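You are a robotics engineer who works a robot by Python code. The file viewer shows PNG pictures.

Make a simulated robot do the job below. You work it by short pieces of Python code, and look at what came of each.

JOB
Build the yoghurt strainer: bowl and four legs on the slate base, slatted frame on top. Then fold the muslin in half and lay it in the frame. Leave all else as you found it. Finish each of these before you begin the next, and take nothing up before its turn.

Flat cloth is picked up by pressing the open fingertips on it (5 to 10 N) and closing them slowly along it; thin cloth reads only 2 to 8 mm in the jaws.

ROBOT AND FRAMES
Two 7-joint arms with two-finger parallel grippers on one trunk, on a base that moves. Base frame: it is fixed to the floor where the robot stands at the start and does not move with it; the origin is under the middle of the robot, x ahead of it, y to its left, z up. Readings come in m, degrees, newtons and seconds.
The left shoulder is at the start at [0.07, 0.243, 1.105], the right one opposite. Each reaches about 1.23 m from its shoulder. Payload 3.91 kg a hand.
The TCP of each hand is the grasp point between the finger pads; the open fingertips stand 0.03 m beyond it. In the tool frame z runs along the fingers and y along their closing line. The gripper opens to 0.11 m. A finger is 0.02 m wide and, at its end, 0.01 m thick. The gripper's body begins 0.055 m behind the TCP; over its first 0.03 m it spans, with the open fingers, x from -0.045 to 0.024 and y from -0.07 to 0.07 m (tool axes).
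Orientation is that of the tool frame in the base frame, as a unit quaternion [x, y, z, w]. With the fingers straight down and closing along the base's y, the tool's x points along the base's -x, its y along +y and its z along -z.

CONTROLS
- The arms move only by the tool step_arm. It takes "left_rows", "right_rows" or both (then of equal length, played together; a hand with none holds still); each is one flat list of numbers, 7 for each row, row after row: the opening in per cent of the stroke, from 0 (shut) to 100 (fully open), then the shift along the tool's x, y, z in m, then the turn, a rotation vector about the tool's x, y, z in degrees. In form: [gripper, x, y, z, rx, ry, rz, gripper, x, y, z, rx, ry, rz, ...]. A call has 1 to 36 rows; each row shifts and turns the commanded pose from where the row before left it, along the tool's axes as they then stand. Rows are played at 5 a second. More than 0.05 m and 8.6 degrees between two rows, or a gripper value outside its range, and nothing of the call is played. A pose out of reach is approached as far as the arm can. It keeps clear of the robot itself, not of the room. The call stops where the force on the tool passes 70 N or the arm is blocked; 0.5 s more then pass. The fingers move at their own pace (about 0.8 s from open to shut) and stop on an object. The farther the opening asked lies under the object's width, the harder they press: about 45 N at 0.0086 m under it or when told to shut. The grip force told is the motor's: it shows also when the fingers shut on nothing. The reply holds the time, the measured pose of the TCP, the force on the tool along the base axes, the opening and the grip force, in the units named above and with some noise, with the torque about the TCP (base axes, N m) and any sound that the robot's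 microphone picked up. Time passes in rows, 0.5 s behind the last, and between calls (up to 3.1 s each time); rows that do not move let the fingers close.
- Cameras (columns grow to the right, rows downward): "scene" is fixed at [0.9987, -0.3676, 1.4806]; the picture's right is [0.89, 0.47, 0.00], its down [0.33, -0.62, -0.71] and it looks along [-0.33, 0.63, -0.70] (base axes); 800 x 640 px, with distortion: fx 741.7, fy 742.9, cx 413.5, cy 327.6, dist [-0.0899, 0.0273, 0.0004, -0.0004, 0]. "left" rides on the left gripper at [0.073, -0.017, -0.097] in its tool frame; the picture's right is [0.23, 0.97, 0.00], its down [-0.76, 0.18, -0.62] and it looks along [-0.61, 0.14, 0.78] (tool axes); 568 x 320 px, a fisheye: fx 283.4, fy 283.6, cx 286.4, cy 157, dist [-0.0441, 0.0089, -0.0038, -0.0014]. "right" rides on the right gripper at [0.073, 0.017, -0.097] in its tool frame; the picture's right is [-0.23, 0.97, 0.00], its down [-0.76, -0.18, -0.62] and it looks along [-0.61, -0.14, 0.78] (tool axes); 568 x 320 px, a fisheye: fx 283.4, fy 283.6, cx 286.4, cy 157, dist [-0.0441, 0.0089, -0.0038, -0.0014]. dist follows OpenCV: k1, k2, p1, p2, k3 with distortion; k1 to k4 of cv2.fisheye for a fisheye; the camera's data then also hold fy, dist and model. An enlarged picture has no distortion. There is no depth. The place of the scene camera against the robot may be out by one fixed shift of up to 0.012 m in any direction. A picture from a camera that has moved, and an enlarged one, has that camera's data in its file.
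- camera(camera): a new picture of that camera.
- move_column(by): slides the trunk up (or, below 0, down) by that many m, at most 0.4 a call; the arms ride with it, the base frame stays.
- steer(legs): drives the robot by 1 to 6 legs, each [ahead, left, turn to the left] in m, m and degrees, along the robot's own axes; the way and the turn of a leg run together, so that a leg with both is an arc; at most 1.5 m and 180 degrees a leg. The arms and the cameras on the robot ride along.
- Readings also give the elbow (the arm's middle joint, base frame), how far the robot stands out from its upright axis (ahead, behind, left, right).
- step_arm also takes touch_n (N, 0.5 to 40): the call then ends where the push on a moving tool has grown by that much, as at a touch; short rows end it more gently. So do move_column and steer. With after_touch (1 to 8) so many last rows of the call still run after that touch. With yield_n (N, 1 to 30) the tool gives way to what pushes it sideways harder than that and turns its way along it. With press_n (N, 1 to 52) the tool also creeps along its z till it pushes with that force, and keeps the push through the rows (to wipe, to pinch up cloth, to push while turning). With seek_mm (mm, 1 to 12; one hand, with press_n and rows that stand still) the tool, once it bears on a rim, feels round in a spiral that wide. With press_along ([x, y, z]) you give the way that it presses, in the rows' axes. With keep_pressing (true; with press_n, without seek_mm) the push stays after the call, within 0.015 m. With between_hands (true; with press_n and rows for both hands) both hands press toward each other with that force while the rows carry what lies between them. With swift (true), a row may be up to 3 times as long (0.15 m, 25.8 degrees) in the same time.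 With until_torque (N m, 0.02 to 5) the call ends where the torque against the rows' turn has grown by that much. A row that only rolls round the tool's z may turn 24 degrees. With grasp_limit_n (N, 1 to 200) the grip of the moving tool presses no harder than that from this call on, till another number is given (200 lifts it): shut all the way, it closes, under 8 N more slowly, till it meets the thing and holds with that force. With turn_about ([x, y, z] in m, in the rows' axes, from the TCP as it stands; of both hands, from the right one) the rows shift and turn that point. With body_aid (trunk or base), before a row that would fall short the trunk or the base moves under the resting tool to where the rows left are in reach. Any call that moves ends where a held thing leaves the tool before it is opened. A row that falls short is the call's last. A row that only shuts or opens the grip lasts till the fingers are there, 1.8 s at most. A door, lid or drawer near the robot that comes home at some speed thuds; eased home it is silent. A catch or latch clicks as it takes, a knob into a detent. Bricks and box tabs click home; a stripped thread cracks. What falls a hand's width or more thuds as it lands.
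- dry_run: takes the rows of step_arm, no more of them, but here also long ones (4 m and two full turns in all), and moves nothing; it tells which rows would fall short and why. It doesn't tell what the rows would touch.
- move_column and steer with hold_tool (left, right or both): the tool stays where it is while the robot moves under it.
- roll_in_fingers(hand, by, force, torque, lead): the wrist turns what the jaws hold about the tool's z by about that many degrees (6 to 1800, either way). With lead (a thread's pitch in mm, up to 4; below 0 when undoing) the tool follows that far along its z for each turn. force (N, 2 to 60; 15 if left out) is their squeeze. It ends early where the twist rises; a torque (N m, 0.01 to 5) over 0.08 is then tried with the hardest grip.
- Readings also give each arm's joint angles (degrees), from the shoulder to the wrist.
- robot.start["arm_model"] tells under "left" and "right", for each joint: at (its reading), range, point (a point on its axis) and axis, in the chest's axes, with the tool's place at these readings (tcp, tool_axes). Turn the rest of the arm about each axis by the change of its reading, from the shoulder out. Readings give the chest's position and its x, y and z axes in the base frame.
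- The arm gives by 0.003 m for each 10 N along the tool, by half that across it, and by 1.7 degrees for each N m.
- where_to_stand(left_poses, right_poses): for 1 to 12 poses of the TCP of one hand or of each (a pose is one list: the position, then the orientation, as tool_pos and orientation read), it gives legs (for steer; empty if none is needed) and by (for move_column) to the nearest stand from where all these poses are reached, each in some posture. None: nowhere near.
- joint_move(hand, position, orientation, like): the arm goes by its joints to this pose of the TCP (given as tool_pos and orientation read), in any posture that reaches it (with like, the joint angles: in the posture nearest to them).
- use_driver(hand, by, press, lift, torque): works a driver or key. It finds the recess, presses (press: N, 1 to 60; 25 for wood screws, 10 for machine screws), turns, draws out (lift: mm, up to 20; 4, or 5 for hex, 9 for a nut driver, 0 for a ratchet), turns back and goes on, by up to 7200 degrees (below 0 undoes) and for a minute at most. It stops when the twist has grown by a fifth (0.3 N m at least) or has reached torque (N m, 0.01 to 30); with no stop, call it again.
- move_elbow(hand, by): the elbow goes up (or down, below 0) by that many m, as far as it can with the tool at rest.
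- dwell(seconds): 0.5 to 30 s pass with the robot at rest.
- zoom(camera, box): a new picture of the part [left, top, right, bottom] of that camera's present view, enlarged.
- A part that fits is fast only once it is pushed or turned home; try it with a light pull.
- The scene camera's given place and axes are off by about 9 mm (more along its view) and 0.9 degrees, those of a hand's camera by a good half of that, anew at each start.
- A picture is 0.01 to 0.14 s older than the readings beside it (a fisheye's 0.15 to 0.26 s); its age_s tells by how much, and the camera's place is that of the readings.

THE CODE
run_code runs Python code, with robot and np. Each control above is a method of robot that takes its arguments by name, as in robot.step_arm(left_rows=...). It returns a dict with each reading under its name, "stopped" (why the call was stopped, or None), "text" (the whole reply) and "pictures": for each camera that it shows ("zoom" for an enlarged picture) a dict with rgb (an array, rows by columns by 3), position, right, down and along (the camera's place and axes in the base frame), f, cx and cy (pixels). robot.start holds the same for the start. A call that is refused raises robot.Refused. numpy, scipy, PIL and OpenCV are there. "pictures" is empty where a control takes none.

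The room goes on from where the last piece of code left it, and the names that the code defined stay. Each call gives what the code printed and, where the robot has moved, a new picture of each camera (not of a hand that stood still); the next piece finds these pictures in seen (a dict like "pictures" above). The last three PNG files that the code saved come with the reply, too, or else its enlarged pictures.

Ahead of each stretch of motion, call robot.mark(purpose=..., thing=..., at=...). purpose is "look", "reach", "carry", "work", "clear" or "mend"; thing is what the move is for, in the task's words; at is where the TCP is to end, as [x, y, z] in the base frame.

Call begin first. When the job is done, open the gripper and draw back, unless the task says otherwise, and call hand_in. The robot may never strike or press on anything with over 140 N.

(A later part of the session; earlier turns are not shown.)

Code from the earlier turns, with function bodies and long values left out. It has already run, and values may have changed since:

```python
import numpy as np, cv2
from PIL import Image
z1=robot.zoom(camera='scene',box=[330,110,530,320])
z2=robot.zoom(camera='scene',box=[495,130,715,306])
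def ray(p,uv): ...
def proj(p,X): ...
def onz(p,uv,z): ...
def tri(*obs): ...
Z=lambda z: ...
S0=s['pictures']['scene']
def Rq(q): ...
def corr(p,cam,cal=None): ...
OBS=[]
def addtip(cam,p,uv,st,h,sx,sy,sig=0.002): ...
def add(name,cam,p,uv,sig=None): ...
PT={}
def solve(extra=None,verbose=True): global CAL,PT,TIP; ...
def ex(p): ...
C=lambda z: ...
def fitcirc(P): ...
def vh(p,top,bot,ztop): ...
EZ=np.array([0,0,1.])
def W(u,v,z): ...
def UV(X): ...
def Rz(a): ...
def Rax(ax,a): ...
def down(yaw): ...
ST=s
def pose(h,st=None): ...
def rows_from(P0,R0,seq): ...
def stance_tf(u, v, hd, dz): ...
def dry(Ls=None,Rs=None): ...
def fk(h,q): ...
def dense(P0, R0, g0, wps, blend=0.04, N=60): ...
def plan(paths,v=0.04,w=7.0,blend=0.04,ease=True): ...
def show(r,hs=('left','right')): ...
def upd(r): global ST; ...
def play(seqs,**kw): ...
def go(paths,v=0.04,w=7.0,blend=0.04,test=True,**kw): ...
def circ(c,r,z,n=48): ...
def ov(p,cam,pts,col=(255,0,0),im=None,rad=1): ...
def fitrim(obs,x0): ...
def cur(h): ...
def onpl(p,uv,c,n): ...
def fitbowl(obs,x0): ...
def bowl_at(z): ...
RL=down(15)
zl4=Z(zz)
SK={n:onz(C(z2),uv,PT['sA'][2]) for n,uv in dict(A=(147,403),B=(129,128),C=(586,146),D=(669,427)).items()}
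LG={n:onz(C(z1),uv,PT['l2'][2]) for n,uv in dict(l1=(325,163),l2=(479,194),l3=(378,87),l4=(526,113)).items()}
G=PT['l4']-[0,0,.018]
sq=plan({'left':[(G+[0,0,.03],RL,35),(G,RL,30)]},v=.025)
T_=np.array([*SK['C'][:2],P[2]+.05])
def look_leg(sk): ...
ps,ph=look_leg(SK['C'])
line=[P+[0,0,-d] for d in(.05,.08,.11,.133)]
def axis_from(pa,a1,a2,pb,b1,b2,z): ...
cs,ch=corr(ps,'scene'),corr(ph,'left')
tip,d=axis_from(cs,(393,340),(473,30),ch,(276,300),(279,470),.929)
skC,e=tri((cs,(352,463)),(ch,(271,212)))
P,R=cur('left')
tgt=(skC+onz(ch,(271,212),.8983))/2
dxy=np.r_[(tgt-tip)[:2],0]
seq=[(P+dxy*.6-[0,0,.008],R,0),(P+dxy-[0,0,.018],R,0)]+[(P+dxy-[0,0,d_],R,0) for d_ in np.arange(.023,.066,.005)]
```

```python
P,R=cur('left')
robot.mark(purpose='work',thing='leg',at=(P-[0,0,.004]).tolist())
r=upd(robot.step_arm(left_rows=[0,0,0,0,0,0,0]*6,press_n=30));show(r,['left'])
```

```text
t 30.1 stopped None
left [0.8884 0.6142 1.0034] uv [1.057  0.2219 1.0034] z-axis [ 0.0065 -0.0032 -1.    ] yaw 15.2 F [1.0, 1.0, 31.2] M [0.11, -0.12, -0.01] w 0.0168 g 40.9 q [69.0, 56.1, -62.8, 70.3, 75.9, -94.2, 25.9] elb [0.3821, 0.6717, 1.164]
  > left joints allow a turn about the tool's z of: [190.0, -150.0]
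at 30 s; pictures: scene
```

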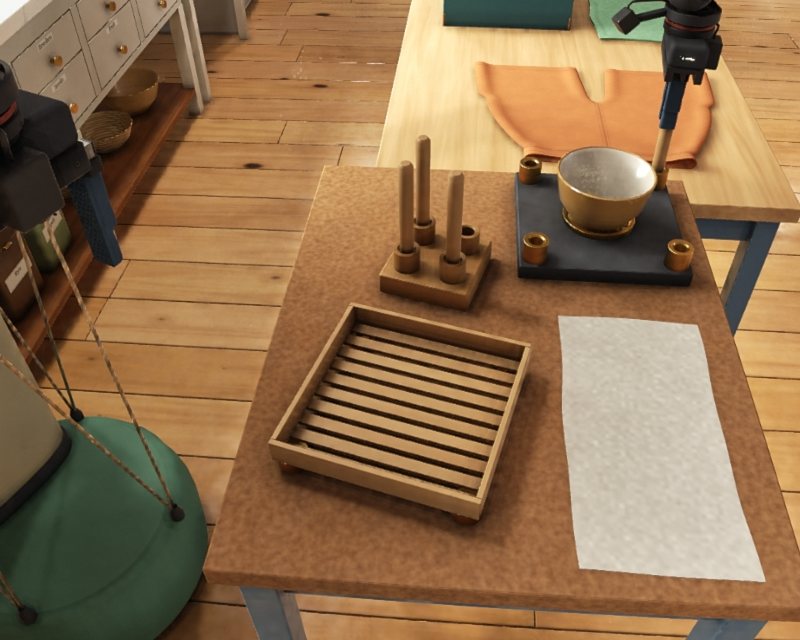

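```python
robot.mark(purpose='work',thing='leg',at=[.8895,.6145,1.006])
r=upd(robot.dwell(seconds=.5));show(r,['left'])
P,R=cur('left');print(P)
Pm,_=pose('left');z0=1.003
top=np.array([.890,.6145,z0])
r=play({'left':[((P+top)/2,R,0),(top,R,0),(top+[0,0,.0015],R,0),(top+[0,0,.003],R,0),(top+[0,0,.003],R,0),(top+[0,0,.003],R,0)]})
zz=robot.zoom(camera='scene',box=[420,190,520,270])
```

```text
t 30.6 stopped None
left [0.8885 0.6142 1.0034] uv [1.0571 0.2219 1.0034] z-axis [ 0.0045 -0.0034 -1.    ] yaw 15.2 F [1.0, 0.4, 30.1] M [0.1, -0.12, 0.01] w 0.0168 g 41.9 q [69.0, 56.1, -62.8, 70.3, 75.9, -94.2, 25.9] elb [0.3821, 0.6717, 1.164]
[0.8884 0.6141 0.9944]
t 31.9 stopped None
left [0.8908 0.6155 1.0028] uv [1.0597 0.2222 1.0028] z-axis [-0.0037 -0.0025 -1.    ] yaw 15.1 F [-0.5, 0.6, 9.0] M [0.12, 0.01, 0.02] w 0.0168 g 40.9 q [69.1, 56.0, -62.6, 70.4, 75.9, -94.9, 26.1] elb [0.3817, 0.6697, 1.1655]
  > left joints allow a turn about the tool's z of: [190.0, -150.0]
at 32 s; pictures: scene, 060_zoom.png
```

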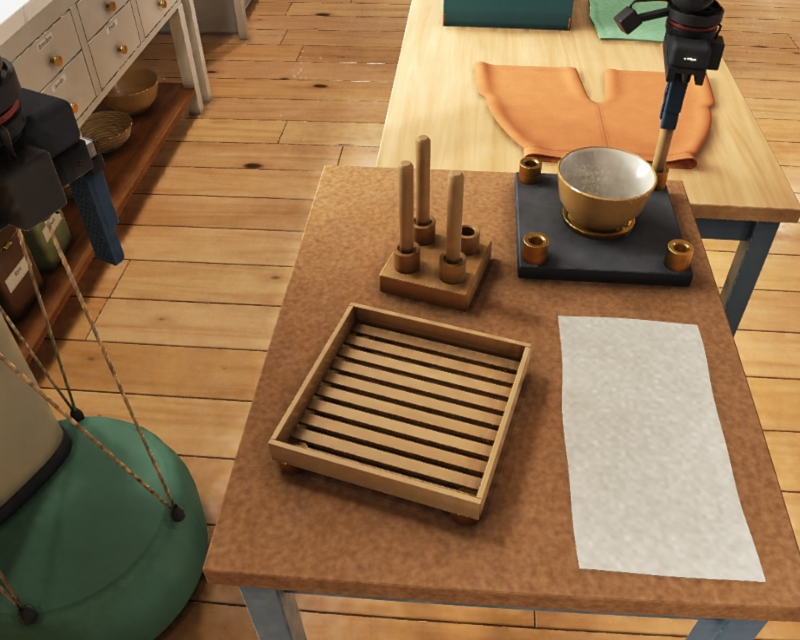

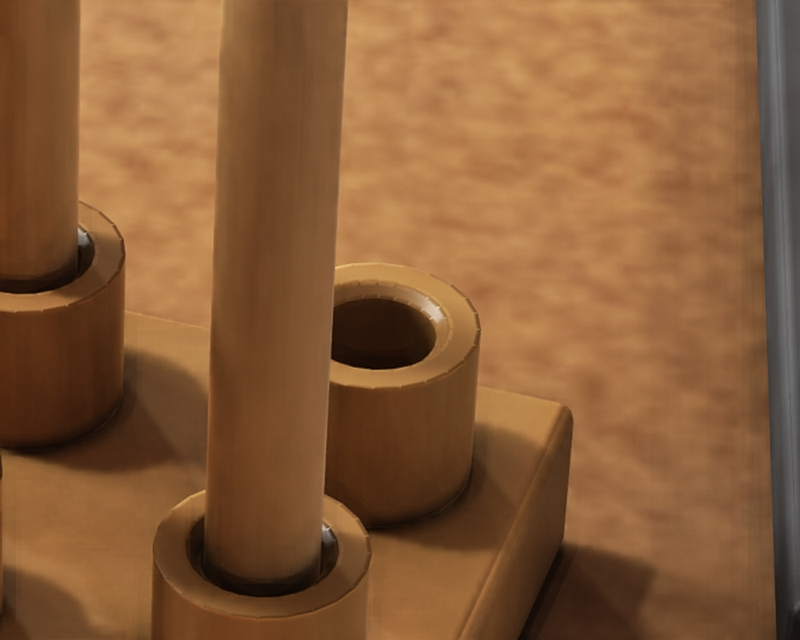

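```python
r=upd(robot.step_arm(left_rows=[0,0,0,-.003,0,0,0]*3+[0,0,0,0,0,0,0]*2));show(r,['left'])
```

```text
t 33.1 stopped None
left [0.8903 0.6152 1.0083] uv [1.0591 0.2221 1.0083] z-axis [-0.0054 -0.0048 -1.    ] yaw 15.2 F [0.8, 0.5, -0.9] M [0.0, -0.03, 0.0] w 0.0168 g 41.1 q [69.3, 56.1, -62.3, 70.6, 76.0, -95.4, 26.2] elb [0.3867, 0.6733, 1.1665]
  > left joints allow a turn about the tool's z of: [190.0, -150.0]
at 33 s; pictures: scene, left
```

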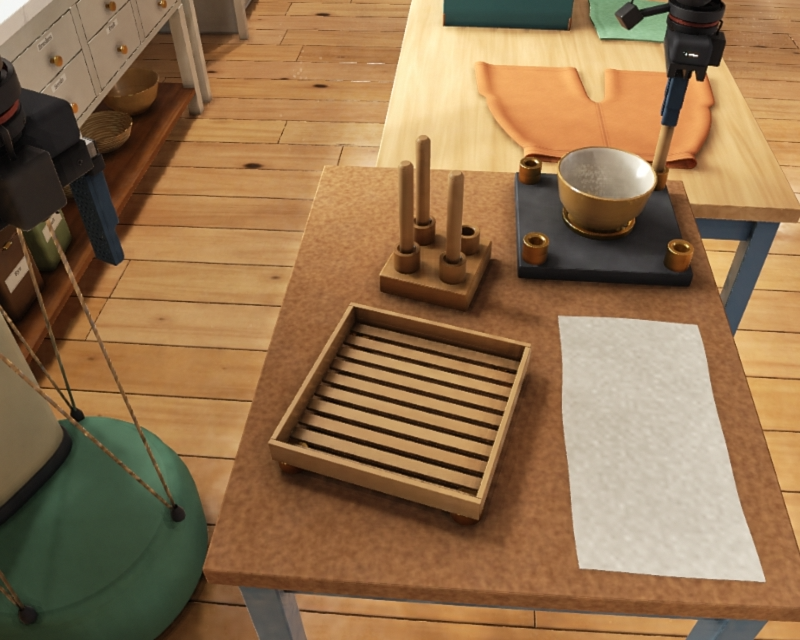

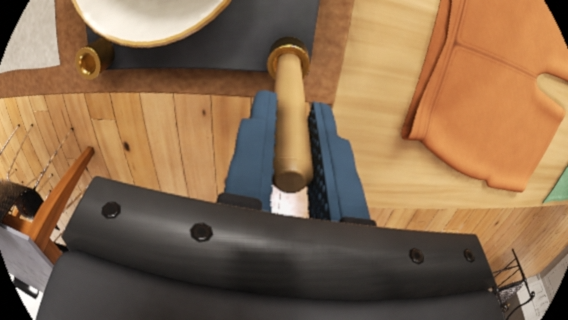

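```python
robot.mark(purpose='work',thing='leg',at=[.8903,.6152,1.002])
r=upd(robot.step_arm(left_rows=[0,0,0,.003,0,0,0]*2+[0,0,0,0,0,0,0]*6,press_n=48));show(r,['left'])
zz=robot.zoom(camera='left',box=[240,10,340,110])
zz=robot.zoom(camera='scene',box=[500,215,570,275])
```

```text
t 35.8 stopped None
left [0.8911 0.6138 0.993 ] uv [1.0593 0.2205 0.993 ] z-axis [ 0.0054  0.0047 -1.    ] yaw 14.9 F [0.2, 3.0, 39.2] M [0.27, -0.08, -0.06] w 0.0168 g 44.7 q [68.1, 55.4, -62.2, 69.6, 74.8, -93.7, 25.5] elb [0.3861, 0.6678, 1.1589]
  > left joints allow a turn about the tool's z of: [190.0, -150.0]
at 36 s; pictures: scene, left, 065_zoom.png, 066_zoom.png
```

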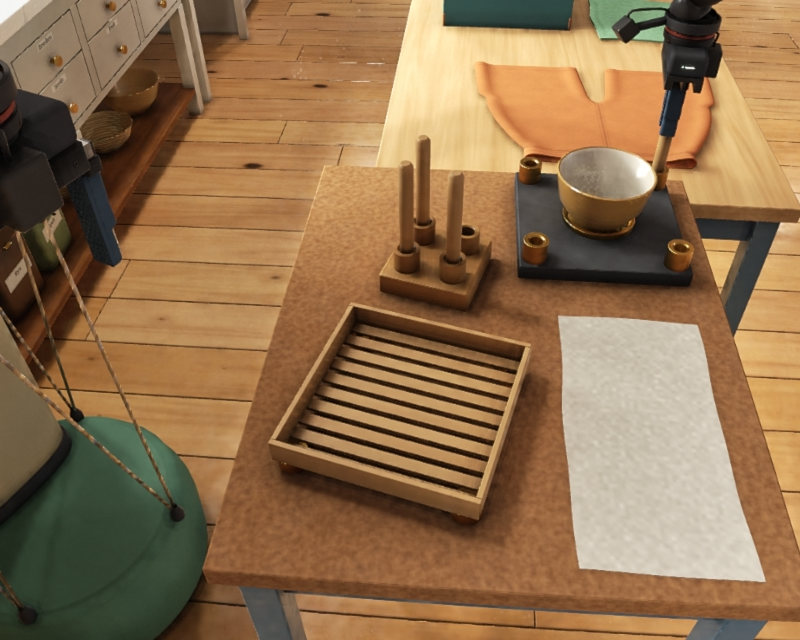

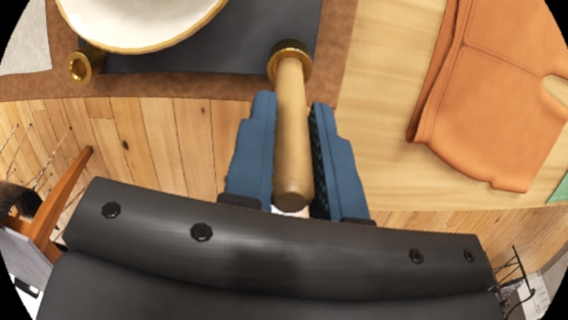

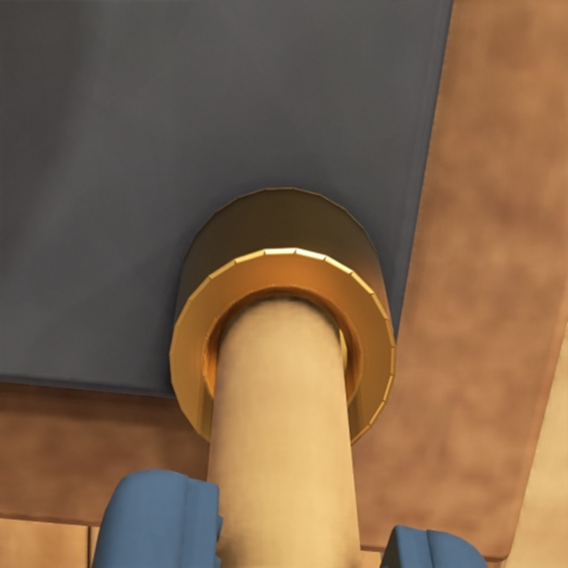

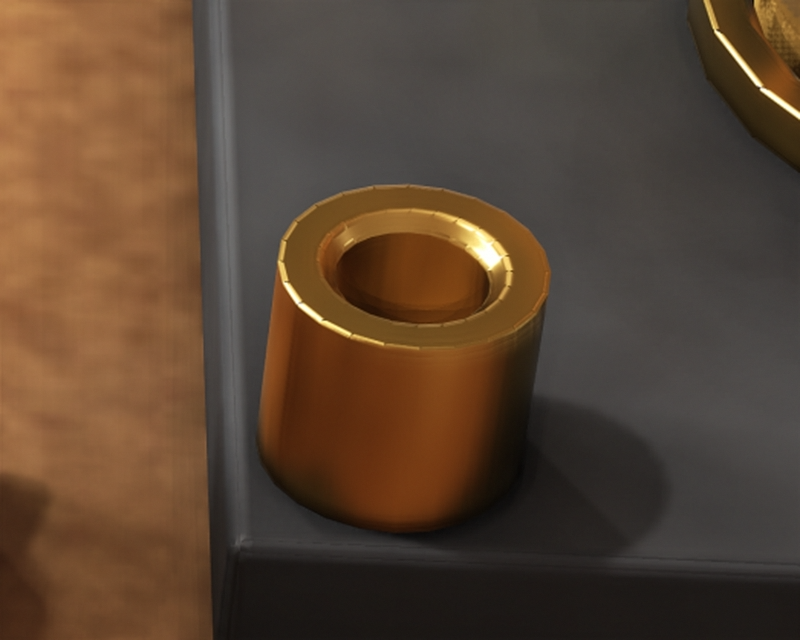

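```python
robot.mark(purpose='work',thing='leg',at=[.8905,.615,.996])
r=upd(robot.step_arm(left_rows=[0,0,0,-.007,0,0,0]*3+[0,0,0,-.003,0,0,0]+[0,0,0,0,0,0,0]*2));show(r,['left'])
```

```text
t 37.1 stopped None
left [0.8903 0.6138 0.9981] uv [1.0586 0.2208 0.9981] z-axis [ 0.0077  0.003  -1.    ] yaw 15.1 F [3.1, 1.8, -2.2] M [0.12, -0.41, 0.03] w 0.0168 g 45.1 q [68.1, 56.1, -61.6, 71.0, 74.9, -94.5, 26.1] elb [0.3852, 0.6737, 1.1619]
  > left joints allow a turn about the tool's z of: [190.0, -150.0]
at 37 s; pictures: scene, left
```

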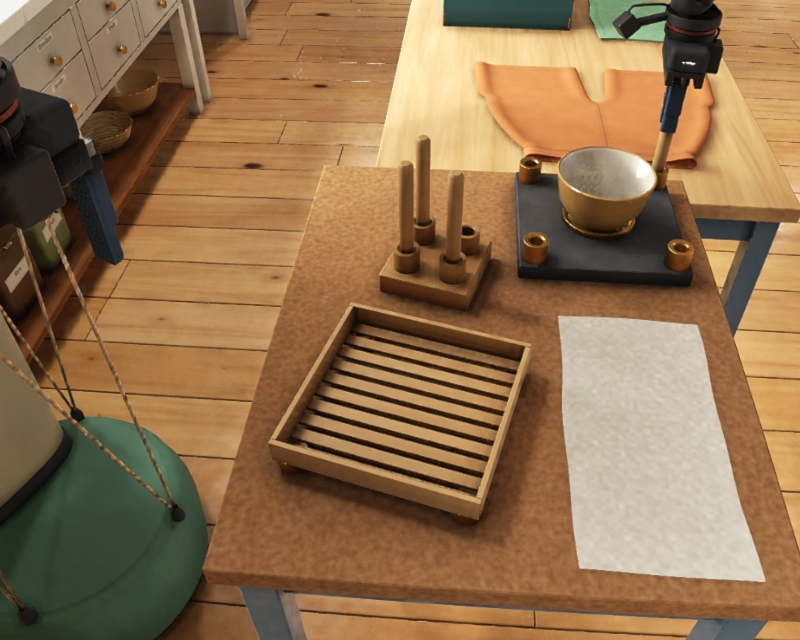

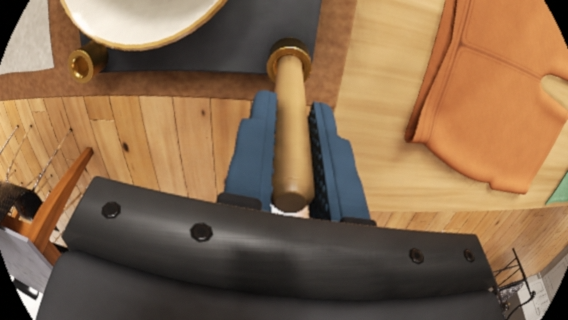

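```python
P,R=cur('left');P0=P-[0,0,.007]
robot.mark(purpose='carry',thing='leg',at=P0.tolist())
r=play({'left':[(P-[0,0,.004],R,0),(P0,R,0)]})
def release_and_go(nxt,thing='leg'):
    P,R=cur('left')
    robot.mark(purpose='clear',thing='leg',at=[P[0],P[1],1.075])
    r=play({'left':[(P,R,18),(P,R,30),(P+[0,0,.004],R,36),(P+[0,0,.02],R,36),(P+[0,0,.045],R,36),(np.array([P[0],P[1],1.07]),R,36)]})
    if nxt is None: return
    P,R=cur('left');pre=nxt+[0,0,.045]
    robot.mark(purpose='reach',thing=thing,at=pre.tolist())
    return go({'left':[((P+pre)/2+[0,0,.035],RL,36),(pre,RL,36)]},blend=.2)
l3=(PT['l3']+LG['l3'])/2
r=release_and_go(l3)
zz=robot.zoom(camera='left',box=[220,20,360,160]);zl=Z(zz)
Image.fromarray(ov(zl,'left',[l3-[0,0,d] for d in(0,.04,.08,.125)],rad=2)).save('a.png')
```

```text
t 37.8 stopped None
left [0.8911 0.6141 0.9937] uv [1.0594 0.2208 0.9937] z-axis [ 0.0062 -0.0012 -1.    ] yaw 14.9 F [3.2, 1.4, 2.3] M [0.09, -0.35, 0.0] w 0.0168 g 44.7 q [67.8, 55.9, -61.5, 70.7, 74.9, -94.1, 26.0] elb [0.3795, 0.6729, 1.1604]
  > left joints allow a turn about the tool's z of: [190.0, -150.0]
t 39.5 stopped None
left [0.8904 0.6155 1.0686] uv [1.0593 0.2224 1.0686] z-axis [-0.0077 -0.003  -1.    ] yaw 15.1 F [-0.4, -0.5, 0.4] M [-0.02, -0.01, 0.0] w 0.0394 g 0.0 q [72.6, 56.1, -60.8, 70.9, 76.0, -100.2, 26.1] elb [0.3863, 0.6758, 1.187]
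  > left joints allow a turn about the tool's z of: [190.0, -150.0]
t 42.4 stopped None
left [0.649  0.3303 1.0711] uv [0.7263 0.053  1.0711] z-axis [ 0.002   0.0003 -1.    ] yaw 14.9 F [-0.1, 0.9, 1.2] M [0.03, -0.01, -0.01] w 0.0394 g 0.1 q [64.5, 62.7, -59.6, 121.4, 83.5, -102.0, 69.8] elb [0.3287, 0.7062, 1.1639]
  > left joints allow a turn about the tool's z of: [240.0, -100.0]
at 42 s; pictures: scene, left, a.png
```

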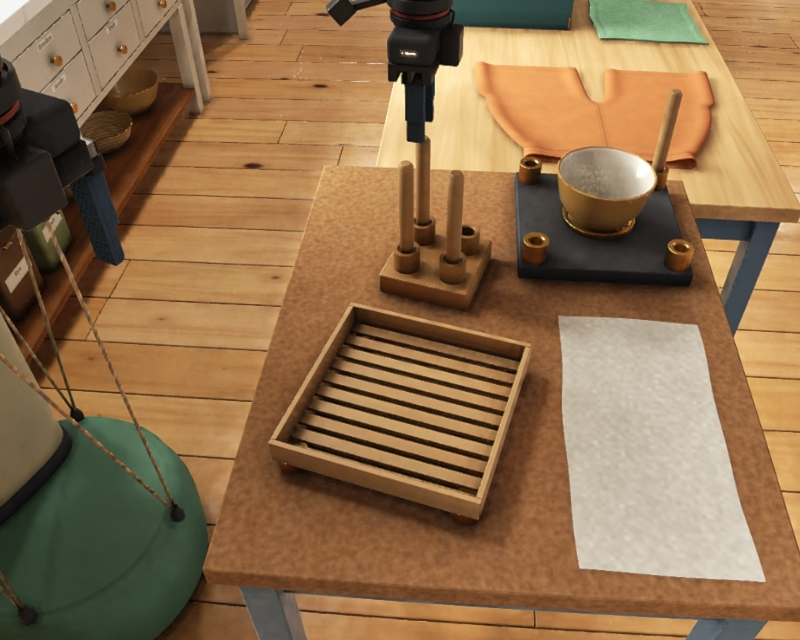

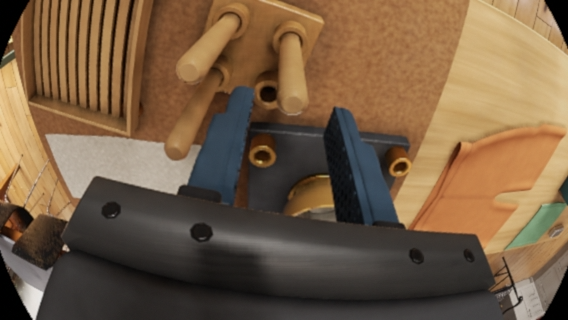

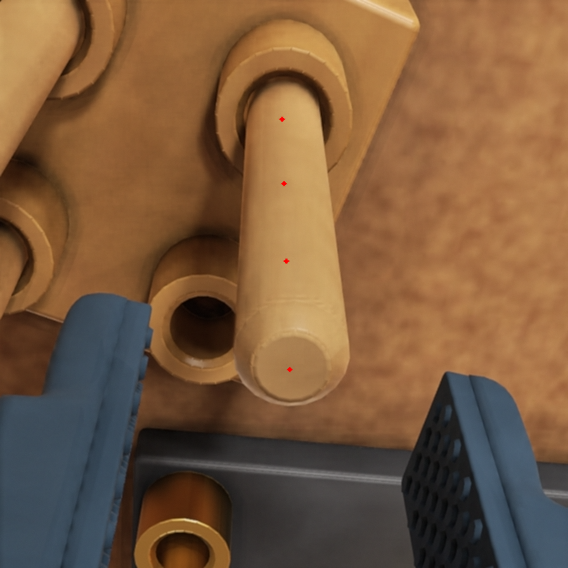

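```python
def take_and_carry(top,sk,via=None,lift=.06):
    G=top-[0,0,.018]
    robot.mark(purpose='reach',thing='leg',at=G.tolist())
    sq=plan({'left':[(G+[0,0,.03],RL,35),(G,RL,30)]},v=.025)
    sq['left']+=[(G,RL,20),(G,RL,10),(G,RL,0)]
    r=play(sq);zg=r['left_tool_pos'][2]
    if not .015<r['left_width']<.019: print('bad grip');return
    P,R=cur('left');T_=np.array([*sk[:2],P[2]+.04])
    robot.mark(purpose='carry',thing='leg',at=[*sk[:2],zg-.0075])
    wp=[(P+[0,0,lift+.01],R,0)]+([(np.array([*via,P[2]+lift+.01]),R,0)] if via is not None else [])+[(np.array([*sk[:2],P[2]+lift+.005]),R,0),(T_,R,0)]
    go({'left':wp},v=.04,blend=.03)
    ps,ph=look_leg(sk);P,R=pose('left');line=[P+[0,0,-d] for d in(.05,.08,.11,zg-.8768)]
    Image.fromarray(ov(ps,'scene',line+[sk],rad=2)).save('a.png');Image.fromarray(ov(ph,'left',line+[sk],rad=2)).save('b.png')
    print(proj(corr(ps,'scene'),line+[sk]),proj(corr(ph,'left'),line+[sk]))
    return zg,ps,ph
zg,ps,ph=take_and_carry(l3,SK['B']+[0,-.001,0])
```

```text
t 44.8 stopped None
left [0.6523 0.3313 1.0091] uv [0.7297 0.0526 1.0091] z-axis [-0.0003  0.002  -1.    ] yaw 14.9 F [0.1, 0.0, -0.2] M [0.0, -0.04, 0.01] w 0.0166 g 45.0 q [60.1, 62.7, -61.5, 120.4, 78.8, -97.8, 68.5] elb [0.3192, 0.7079, 1.1456]
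  > left joints allow a turn about the tool's z of: [240.0, -100.0]
t 47.3 stopped None
left [0.7203 0.5452 1.0488] uv [0.8753 0.2235 1.0488] z-axis [-0.0003  0.002  -1.    ] yaw 14.9 F [0.8, 0.2, -0.2] M [-0.01, 0.0, 0.0] w 0.0166 g 44.9 q [63.0, 71.7, -59.0, 102.8, 82.7, -96.6, 43.3] elb [0.2578, 0.7462, 1.195]
  > left joints allow a turn about the tool's z of: [210.0, -130.0]
[[398.0924 100.0504]
 [383.9136 212.6139]
 [370.3023 320.6723]
 [360.5323 398.2346]
 [353.7778 463.9399]] [[286.3572 495.2743]
 [283.0717 392.9621]
 [280.5246 313.6437]
 [278.9735 265.3436]
 [266.7329 231.1271]]
at 47 s; pictures: scene, left, a.png, b.png
```

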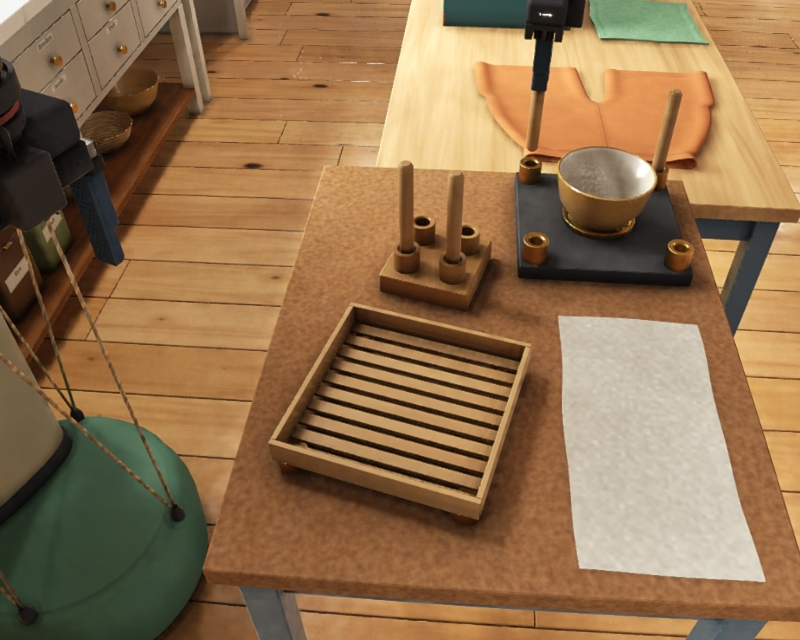

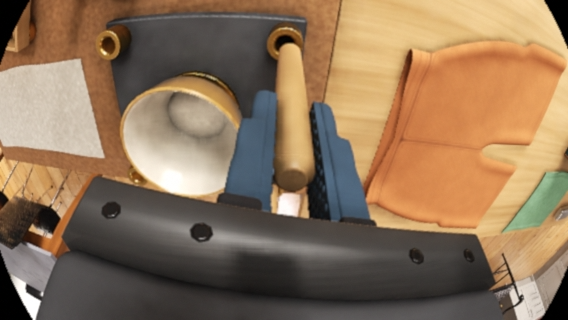

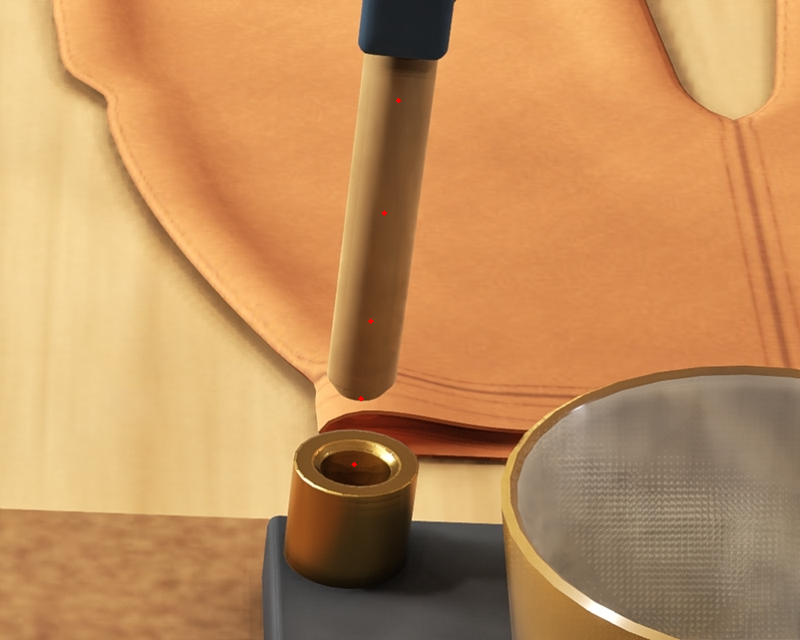

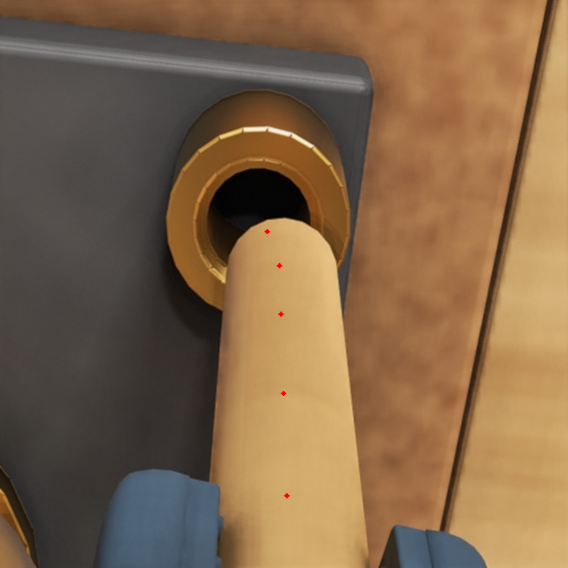

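```python
def insert(zg,ps,ph,sa,sb,ha,hb,ssk,hsk):
    cs,ch=corr(ps,'scene'),corr(ph,'left');Pm,_=pose('left')
    tip,d=axis_from(cs,sa,sb,ch,ha,hb,Pm[2]-(zg-.8768))
    k,e=tri((cs,ssk),(ch,hsk));k2=onz(ch,hsk,.8983);tgt=(k+k2)/2
    dxy=np.r_[(tgt-tip)[:2],0];print('tip',tip,d,'sock',k,e,k2,'shift',dxy)
    if np.linalg.norm(dxy)>.008: return
    P,R=cur('left');dz=Pm[2]-(zg-.0075)
    robot.mark(purpose='carry',thing='leg',at=(P+dxy-[0,0,dz]).tolist())
    seq=[(P+dxy*.7-[0,0,.005],R,0),(P+dxy-[0,0,.011],R,0)]+[(P+dxy-[0,0,d_],R,0) for d_ in np.arange(.016,dz+.012,.005)]
    r=play({'left':seq},touch_n=9);print('depth left',r['left_tool_pos'][2]-(zg-.0075))
    return r['left_tool_pos'][2]-(zg-.0075),tgt
res_=insert(zg,ps,ph,(363.5,370),(398,80),(282.5,280),(286.5,460),(355,463),(258,219))
```

```text
tip [0.7201 0.5457 0.9165] [-0.0038 -0.0081  1.    ] sock [0.721  0.5416 0.8992] [0.0011, 0.0011] [0.7202 0.5412 0.8983] shift [ 0.0005 -0.0043  0.    ]
t 50.2 stopped stopped in row 11 (left hand): the force on the tool changed by as much as was asked; the commanded pose now lies on the row's line, as far along as the tool got
left [0.7228 0.5416 1.0011] uv [0.8762 0.2192 1.0011] z-axis [ 0.0066  0.0109 -0.9999] yaw 14.9 F [1.1, 2.3, 1.4] M [0.18, -0.17, 0.0] w 0.0166 g 44.7 q [59.5, 71.3, -59.8, 102.7, 80.1, -92.6, 43.6] elb [0.2553, 0.7437, 1.1778]
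  > left joints allow a turn about the tool's z of: [210.0, -130.0]
  > stopped in row 11 (left hand): the force on the tool changed by as much as was asked; the commanded pose now lies on the row's line, as far along as the tool got
depth left -0.0004999999999999449
at 50 s; pictures: scene, left
```

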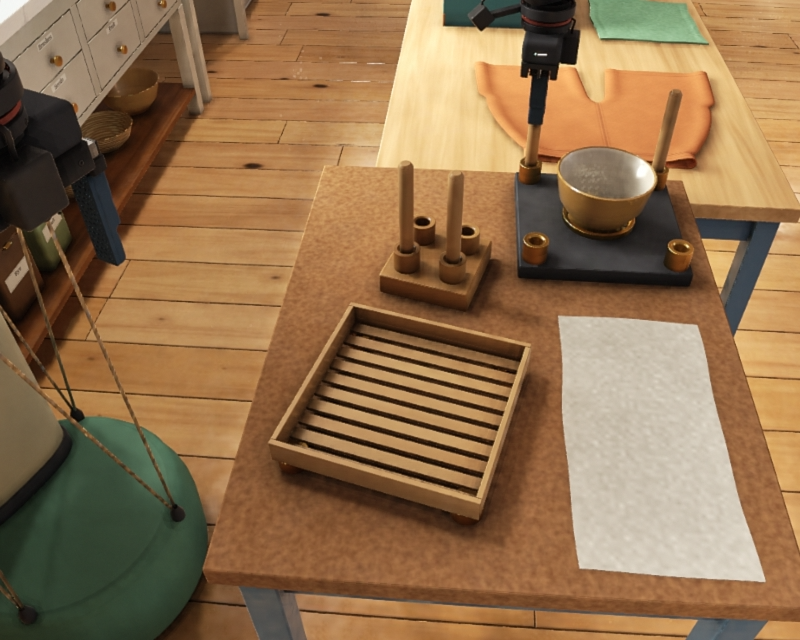

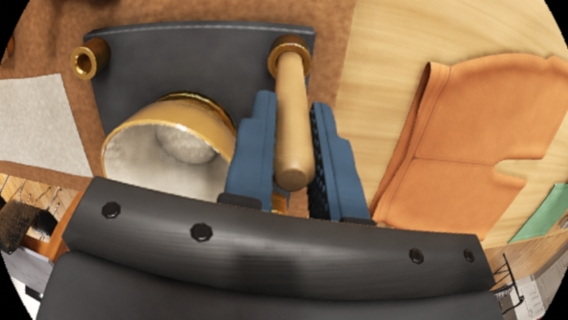

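```python
l2=(PT['l2']+LG['l2'])/2
r=release_and_go(l2)
if r is not None and np.linalg.norm(np.array(r['left_tool_pos'])[:2]-l2[:2])<.005:
    zg,ps,ph=take_and_carry(l2,SK['D']+[-.0005,-.0015,0])
```

```text
t 52.1 stopped None
left [0.7199 0.5416 1.0719] uv [0.8735 0.2203 1.0719] z-axis [ 0.0034  0.0045 -1.    ] yaw 15.1 F [1.1, -0.1, 0.3] M [-0.03, 0.0, -0.02] w 0.0396 g 0.1 q [63.2, 71.4, -56.8, 103.3, 83.0, -98.9, 43.8] elb [0.2585, 0.7437, 1.1932]
  > left joints allow a turn about the tool's z of: [210.0, -130.0]
t 54.5 stopped None
left [0.7186 0.2808 1.0719] uv [ 0.7713 -0.0196  1.0719] z-axis [-0.0062  0.0012 -1.    ] yaw 14.9 F [0.7, 0.4, 0.4] M [0.0, 0.02, 0.0] w 0.0396 g 0.2 q [66.8, 53.1, -60.4, 112.9, 80.9, -104.9, 70.0] elb [0.4026, 0.6544, 1.1456]
  > left joints allow a turn about the tool's z of: [240.0, -100.0]
t 57.3 stopped None
left [0.7203 0.2821 1.0092] uv [ 0.7733 -0.0191  1.0092] z-axis [ 0.0048 -0.0054 -1.    ] yaw 15.1 F [-0.5, -0.5, 1.1] M [0.03, 0.07, -0.01] w 0.0167 g 44.7 q [62.3, 53.4, -61.8, 112.4, 76.4, -100.2, 68.7] elb [0.3863, 0.6583, 1.1202]
  > left joints allow a turn about the tool's z of: [240.0, -110.0]
t 60.2 stopped None
left [0.9584 0.4447 1.0494] uv [1.0558 0.0386 1.0494] z-axis [ 0.0048 -0.0054 -1.    ] yaw 15.1 F [0.0, 0.3, -0.2] M [-0.01, 0.03, 0.0] w 0.0167 g 44.9 q [74.0, 43.8, -62.8, 69.6, 73.3, -99.6, 36.5] elb [0.4711, 0.5932, 1.1701]
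  > left joints allow a turn about the tool's z of: [200.0, -140.0]
[[455.2005  78.8979]
 [417.8343 197.0722]
 [382.2001 309.7689]
 [356.652  390.5675]
 [350.486  460.7971]] [[284.112  515.0785]
 [283.628  408.7734]
 [283.2535 326.5175]
 [283.0248 276.2892]
 [272.214  256.5465]]
at 60 s; pictures: scene, left, a.png, b.png
```

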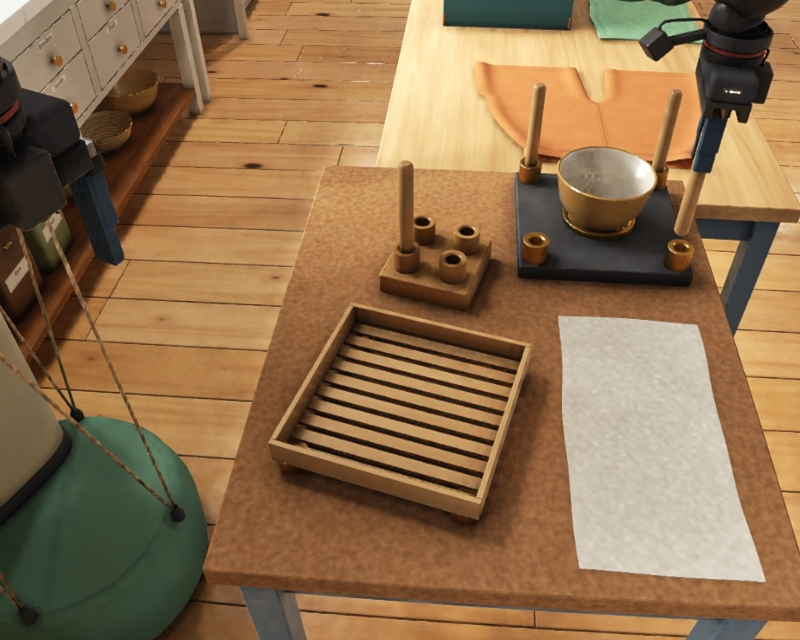

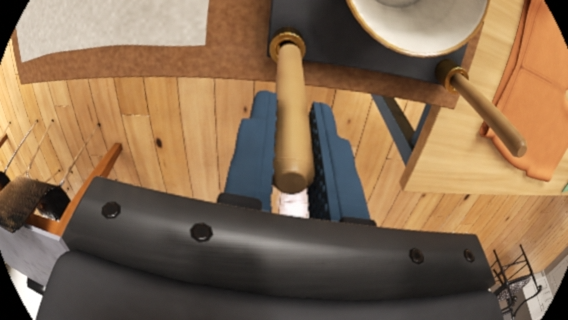

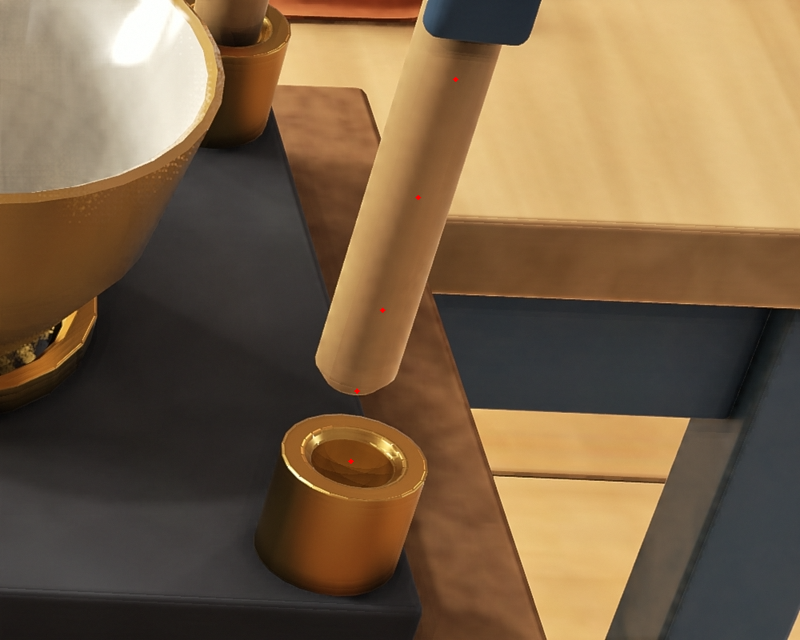

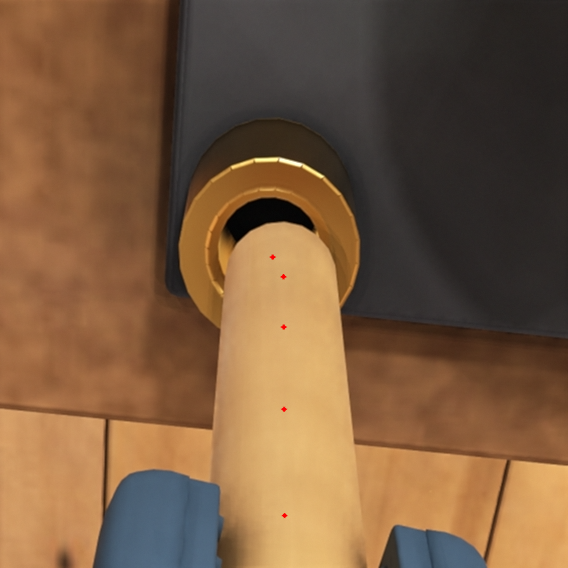

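```python
res_=insert(zg,ps,ph,(361,350),(447,70),(281,290),(285,460),(353,457),(269,250))
```

```text
tip [0.9568 0.4433 0.917 ] [-0.0057  0.0057  1.    ] sock [0.9614 0.4434 0.8999] [0.0008, 0.0008] [0.9611 0.4434 0.8983] shift [0.0044 0.0001 0.    ]
t 63.2 stopped stopped in row 11 (left hand): the force on the tool changed by as much as was asked; the commanded pose now lies on the row's line, as far along as the tool got
left [0.9638 0.4441 1.0007] uv [1.0606 0.0359 1.0007] z-axis [-0.0008  0.006  -1.    ] yaw 15.1 F [-0.4, 3.0, 1.4] M [0.29, -0.03, 0.03] w 0.0167 g 45.4 q [71.4, 42.5, -63.1, 67.6, 71.3, -97.0, 35.6] elb [0.4776, 0.5851, 1.1491]
  > left joints allow a turn about the tool's z of: [200.0, -140.0]
  > stopped in row 11 (left hand): the force on the tool changed by as much as was asked; the commanded pose now lies on the row's line, as far along as the tool got
depth left -0.001000000000000112
at 63 s; pictures: scene, left
```

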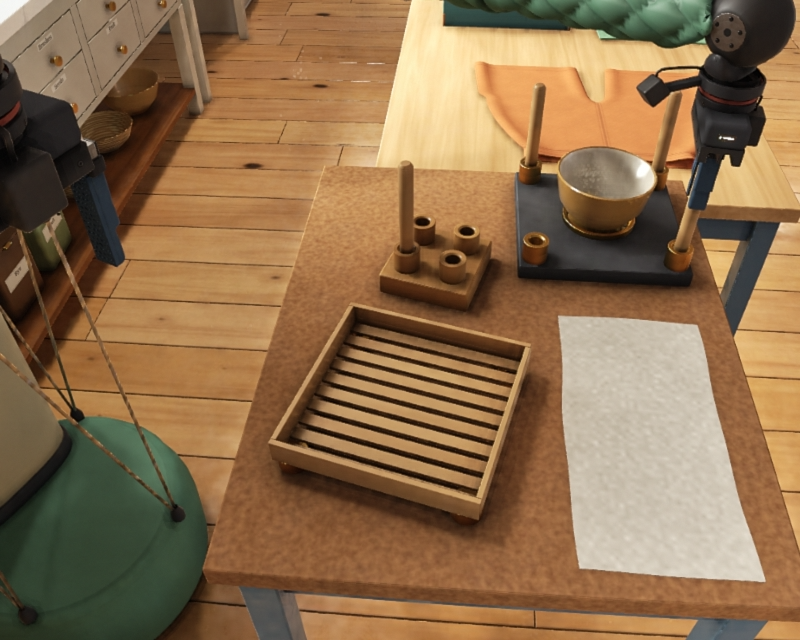

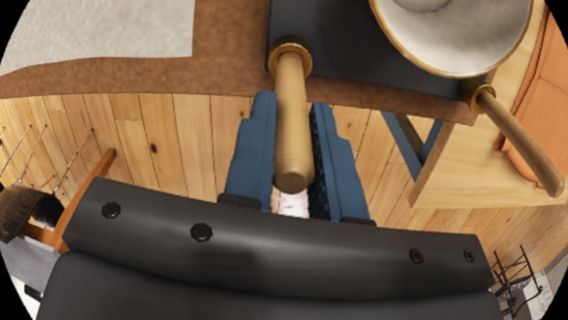

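```python
l1=LG['l1']+[0.0002,-.0005,0]
r=release_and_go(l1)
if r is not None and np.linalg.norm(np.array(r['left_tool_pos'])[:2]-l1[:2])<.005:
    zg,ps,ph=take_and_carry(l1,SK['A']+[0,-.0015,0])
```

```text
t 65.1 stopped None
left [0.963  0.4431 1.07  ] uv [1.0595 0.0353 1.07  ] z-axis [ 0.0062 -0.0012 -1.    ] yaw 15.1 F [-0.1, -0.3, -0.2] M [0.01, 0.0, 0.0] w 0.0397 g 0.1 q [74.7, 42.7, -61.0, 68.6, 72.2, -101.7, 36.0] elb [0.4793, 0.5863, 1.1725]
  > left joints allow a turn about the tool's z of: [200.0, -140.0]
t 67.7 stopped None
left [0.6575 0.2753 1.0742] uv [ 0.7128 -0.001   1.0742] z-axis [ 0.0008 -0.0059 -1.    ] yaw 15.2 F [-0.9, -0.7, 0.3] M [0.02, -0.02, -0.01] w 0.0397 g 0.1 q [66.7, 57.2, -61.9, 121.2, 83.0, -102.9, 75.1] elb [0.3728, 0.6818, 1.1579]
  > left joints allow a turn about the tool's z of: [240.0, -100.0]
t 70.7 stopped None
left [0.6578 0.2746 1.0093] uv [ 0.7128 -0.0018  1.0093] z-axis [-0.0022  0.0017 -1.    ] yaw 14.7 F [0.9, 0.0, 0.0] M [-0.07, -0.03, 0.01] w 0.017 g 41.4 q [63.2, 57.4, -65.2, 120.4, 78.3, -98.5, 73.8] elb [0.3634, 0.6804, 1.1385]
  > left joints allow a turn about the tool's z of: [240.0, -100.0]
t 72.9 stopped None
left [0.7929 0.373  1.0496] uv [0.8755 0.0366 1.0496] z-axis [-0.0045  0.0035 -1.    ] yaw 14.7 F [0.1, 0.1, -0.4] M [0.02, -0.03, 0.0] w 0.017 g 41.0 q [68.9, 55.4, -63.8, 100.4, 79.3, -100.2, 56.0] elb [0.3881, 0.6702, 1.1626]
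  > left joints allow a turn about the tool's z of: [220.0, -120.0]
[[413.5072  71.9939]
 [396.004  193.5011]
 [379.3045 309.4294]
 [367.2746 392.9416]
 [355.665  460.5568]] [[284.8061 505.3923]
 [281.6413 400.2982]
 [279.1973 319.1402]
 [277.7008 269.4475]
 [276.8018 231.0616]]
at 73 s; pictures: scene, left, a.png, b.png
```

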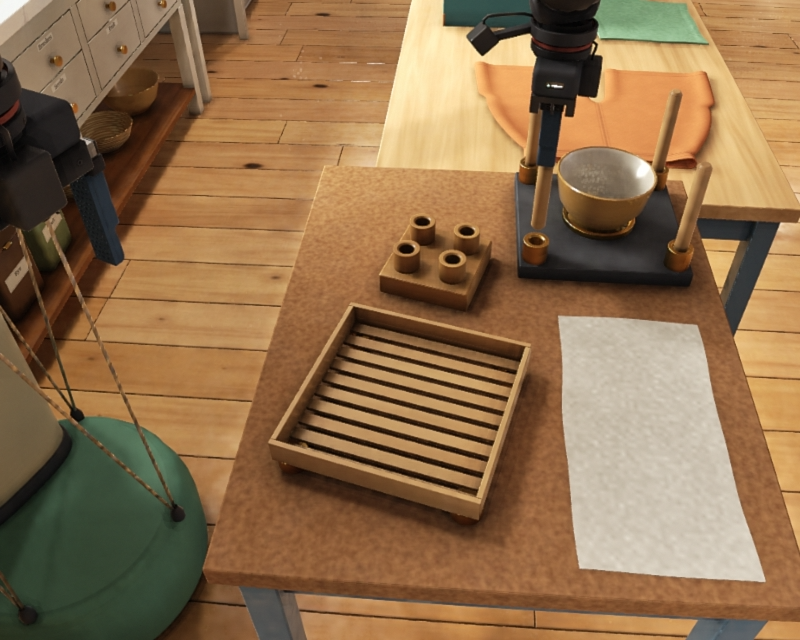

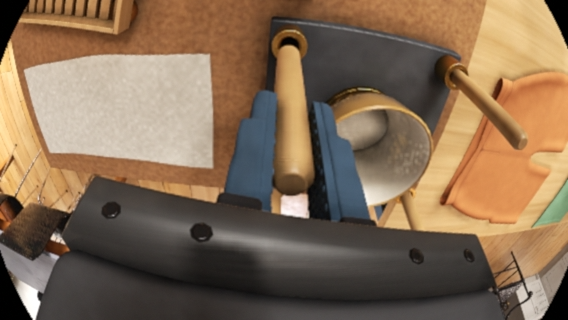

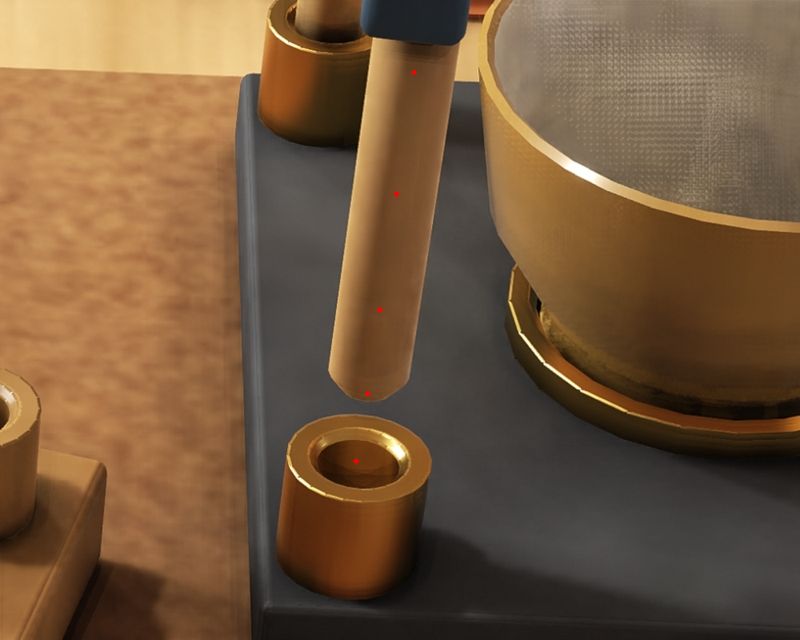

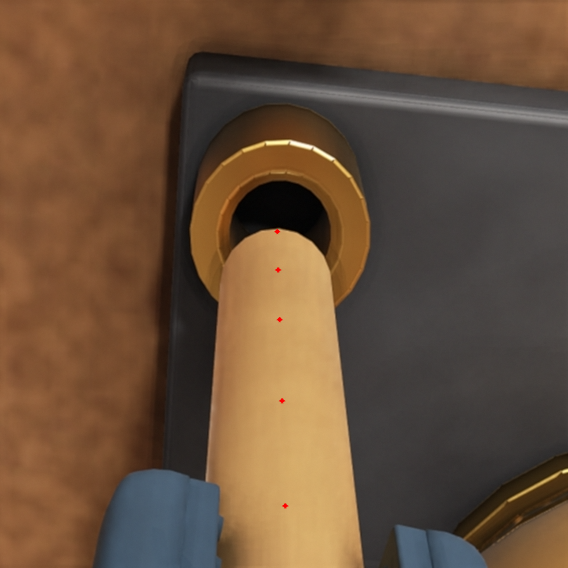

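```python
res_=insert(zg,ps,ph,(371,360),(413,70),(276,290),(280.5,460),(359,457),(280,232))
zf1=robot.zoom(camera='scene',box=[255,410,345,482])
zf2=robot.zoom(camera='scene',box=[420,460,510,532])
```

```text
tip [0.7928 0.3725 0.9171] [0.0007 0.0005 1.    ] sock [0.7926 0.3735 0.8987] [0.0004, 0.0004] [0.7924 0.3734 0.8983] shift [-0.0003  0.0009  0.    ]
t 75.8 stopped stopped in row 11 (left hand): the force on the tool changed by as much as was asked; the commanded pose now lies on the row's line, as far along as the tool got
left [0.7933 0.3744 1.0007] uv [0.8764 0.0377 1.0007] z-axis [-0.0079 -0.001  -1.    ] yaw 14.7 F [-1.0, -0.8, 2.0] M [-0.16, 0.04, 0.02] w 0.017 g 40.6 q [65.6, 55.2, -64.3, 99.6, 77.2, -97.1, 55.2] elb [0.3835, 0.6684, 1.1441]
  > left joints allow a turn about the tool's z of: [220.0, -120.0]
  > stopped in row 11 (left hand): the force on the tool changed by as much as was asked; the commanded pose now lies on the row's line, as far along as the tool got
depth left -0.001100000000000101
at 76 s; pictures: scene, left, 105_zoom.png, 106_zoom.png
```

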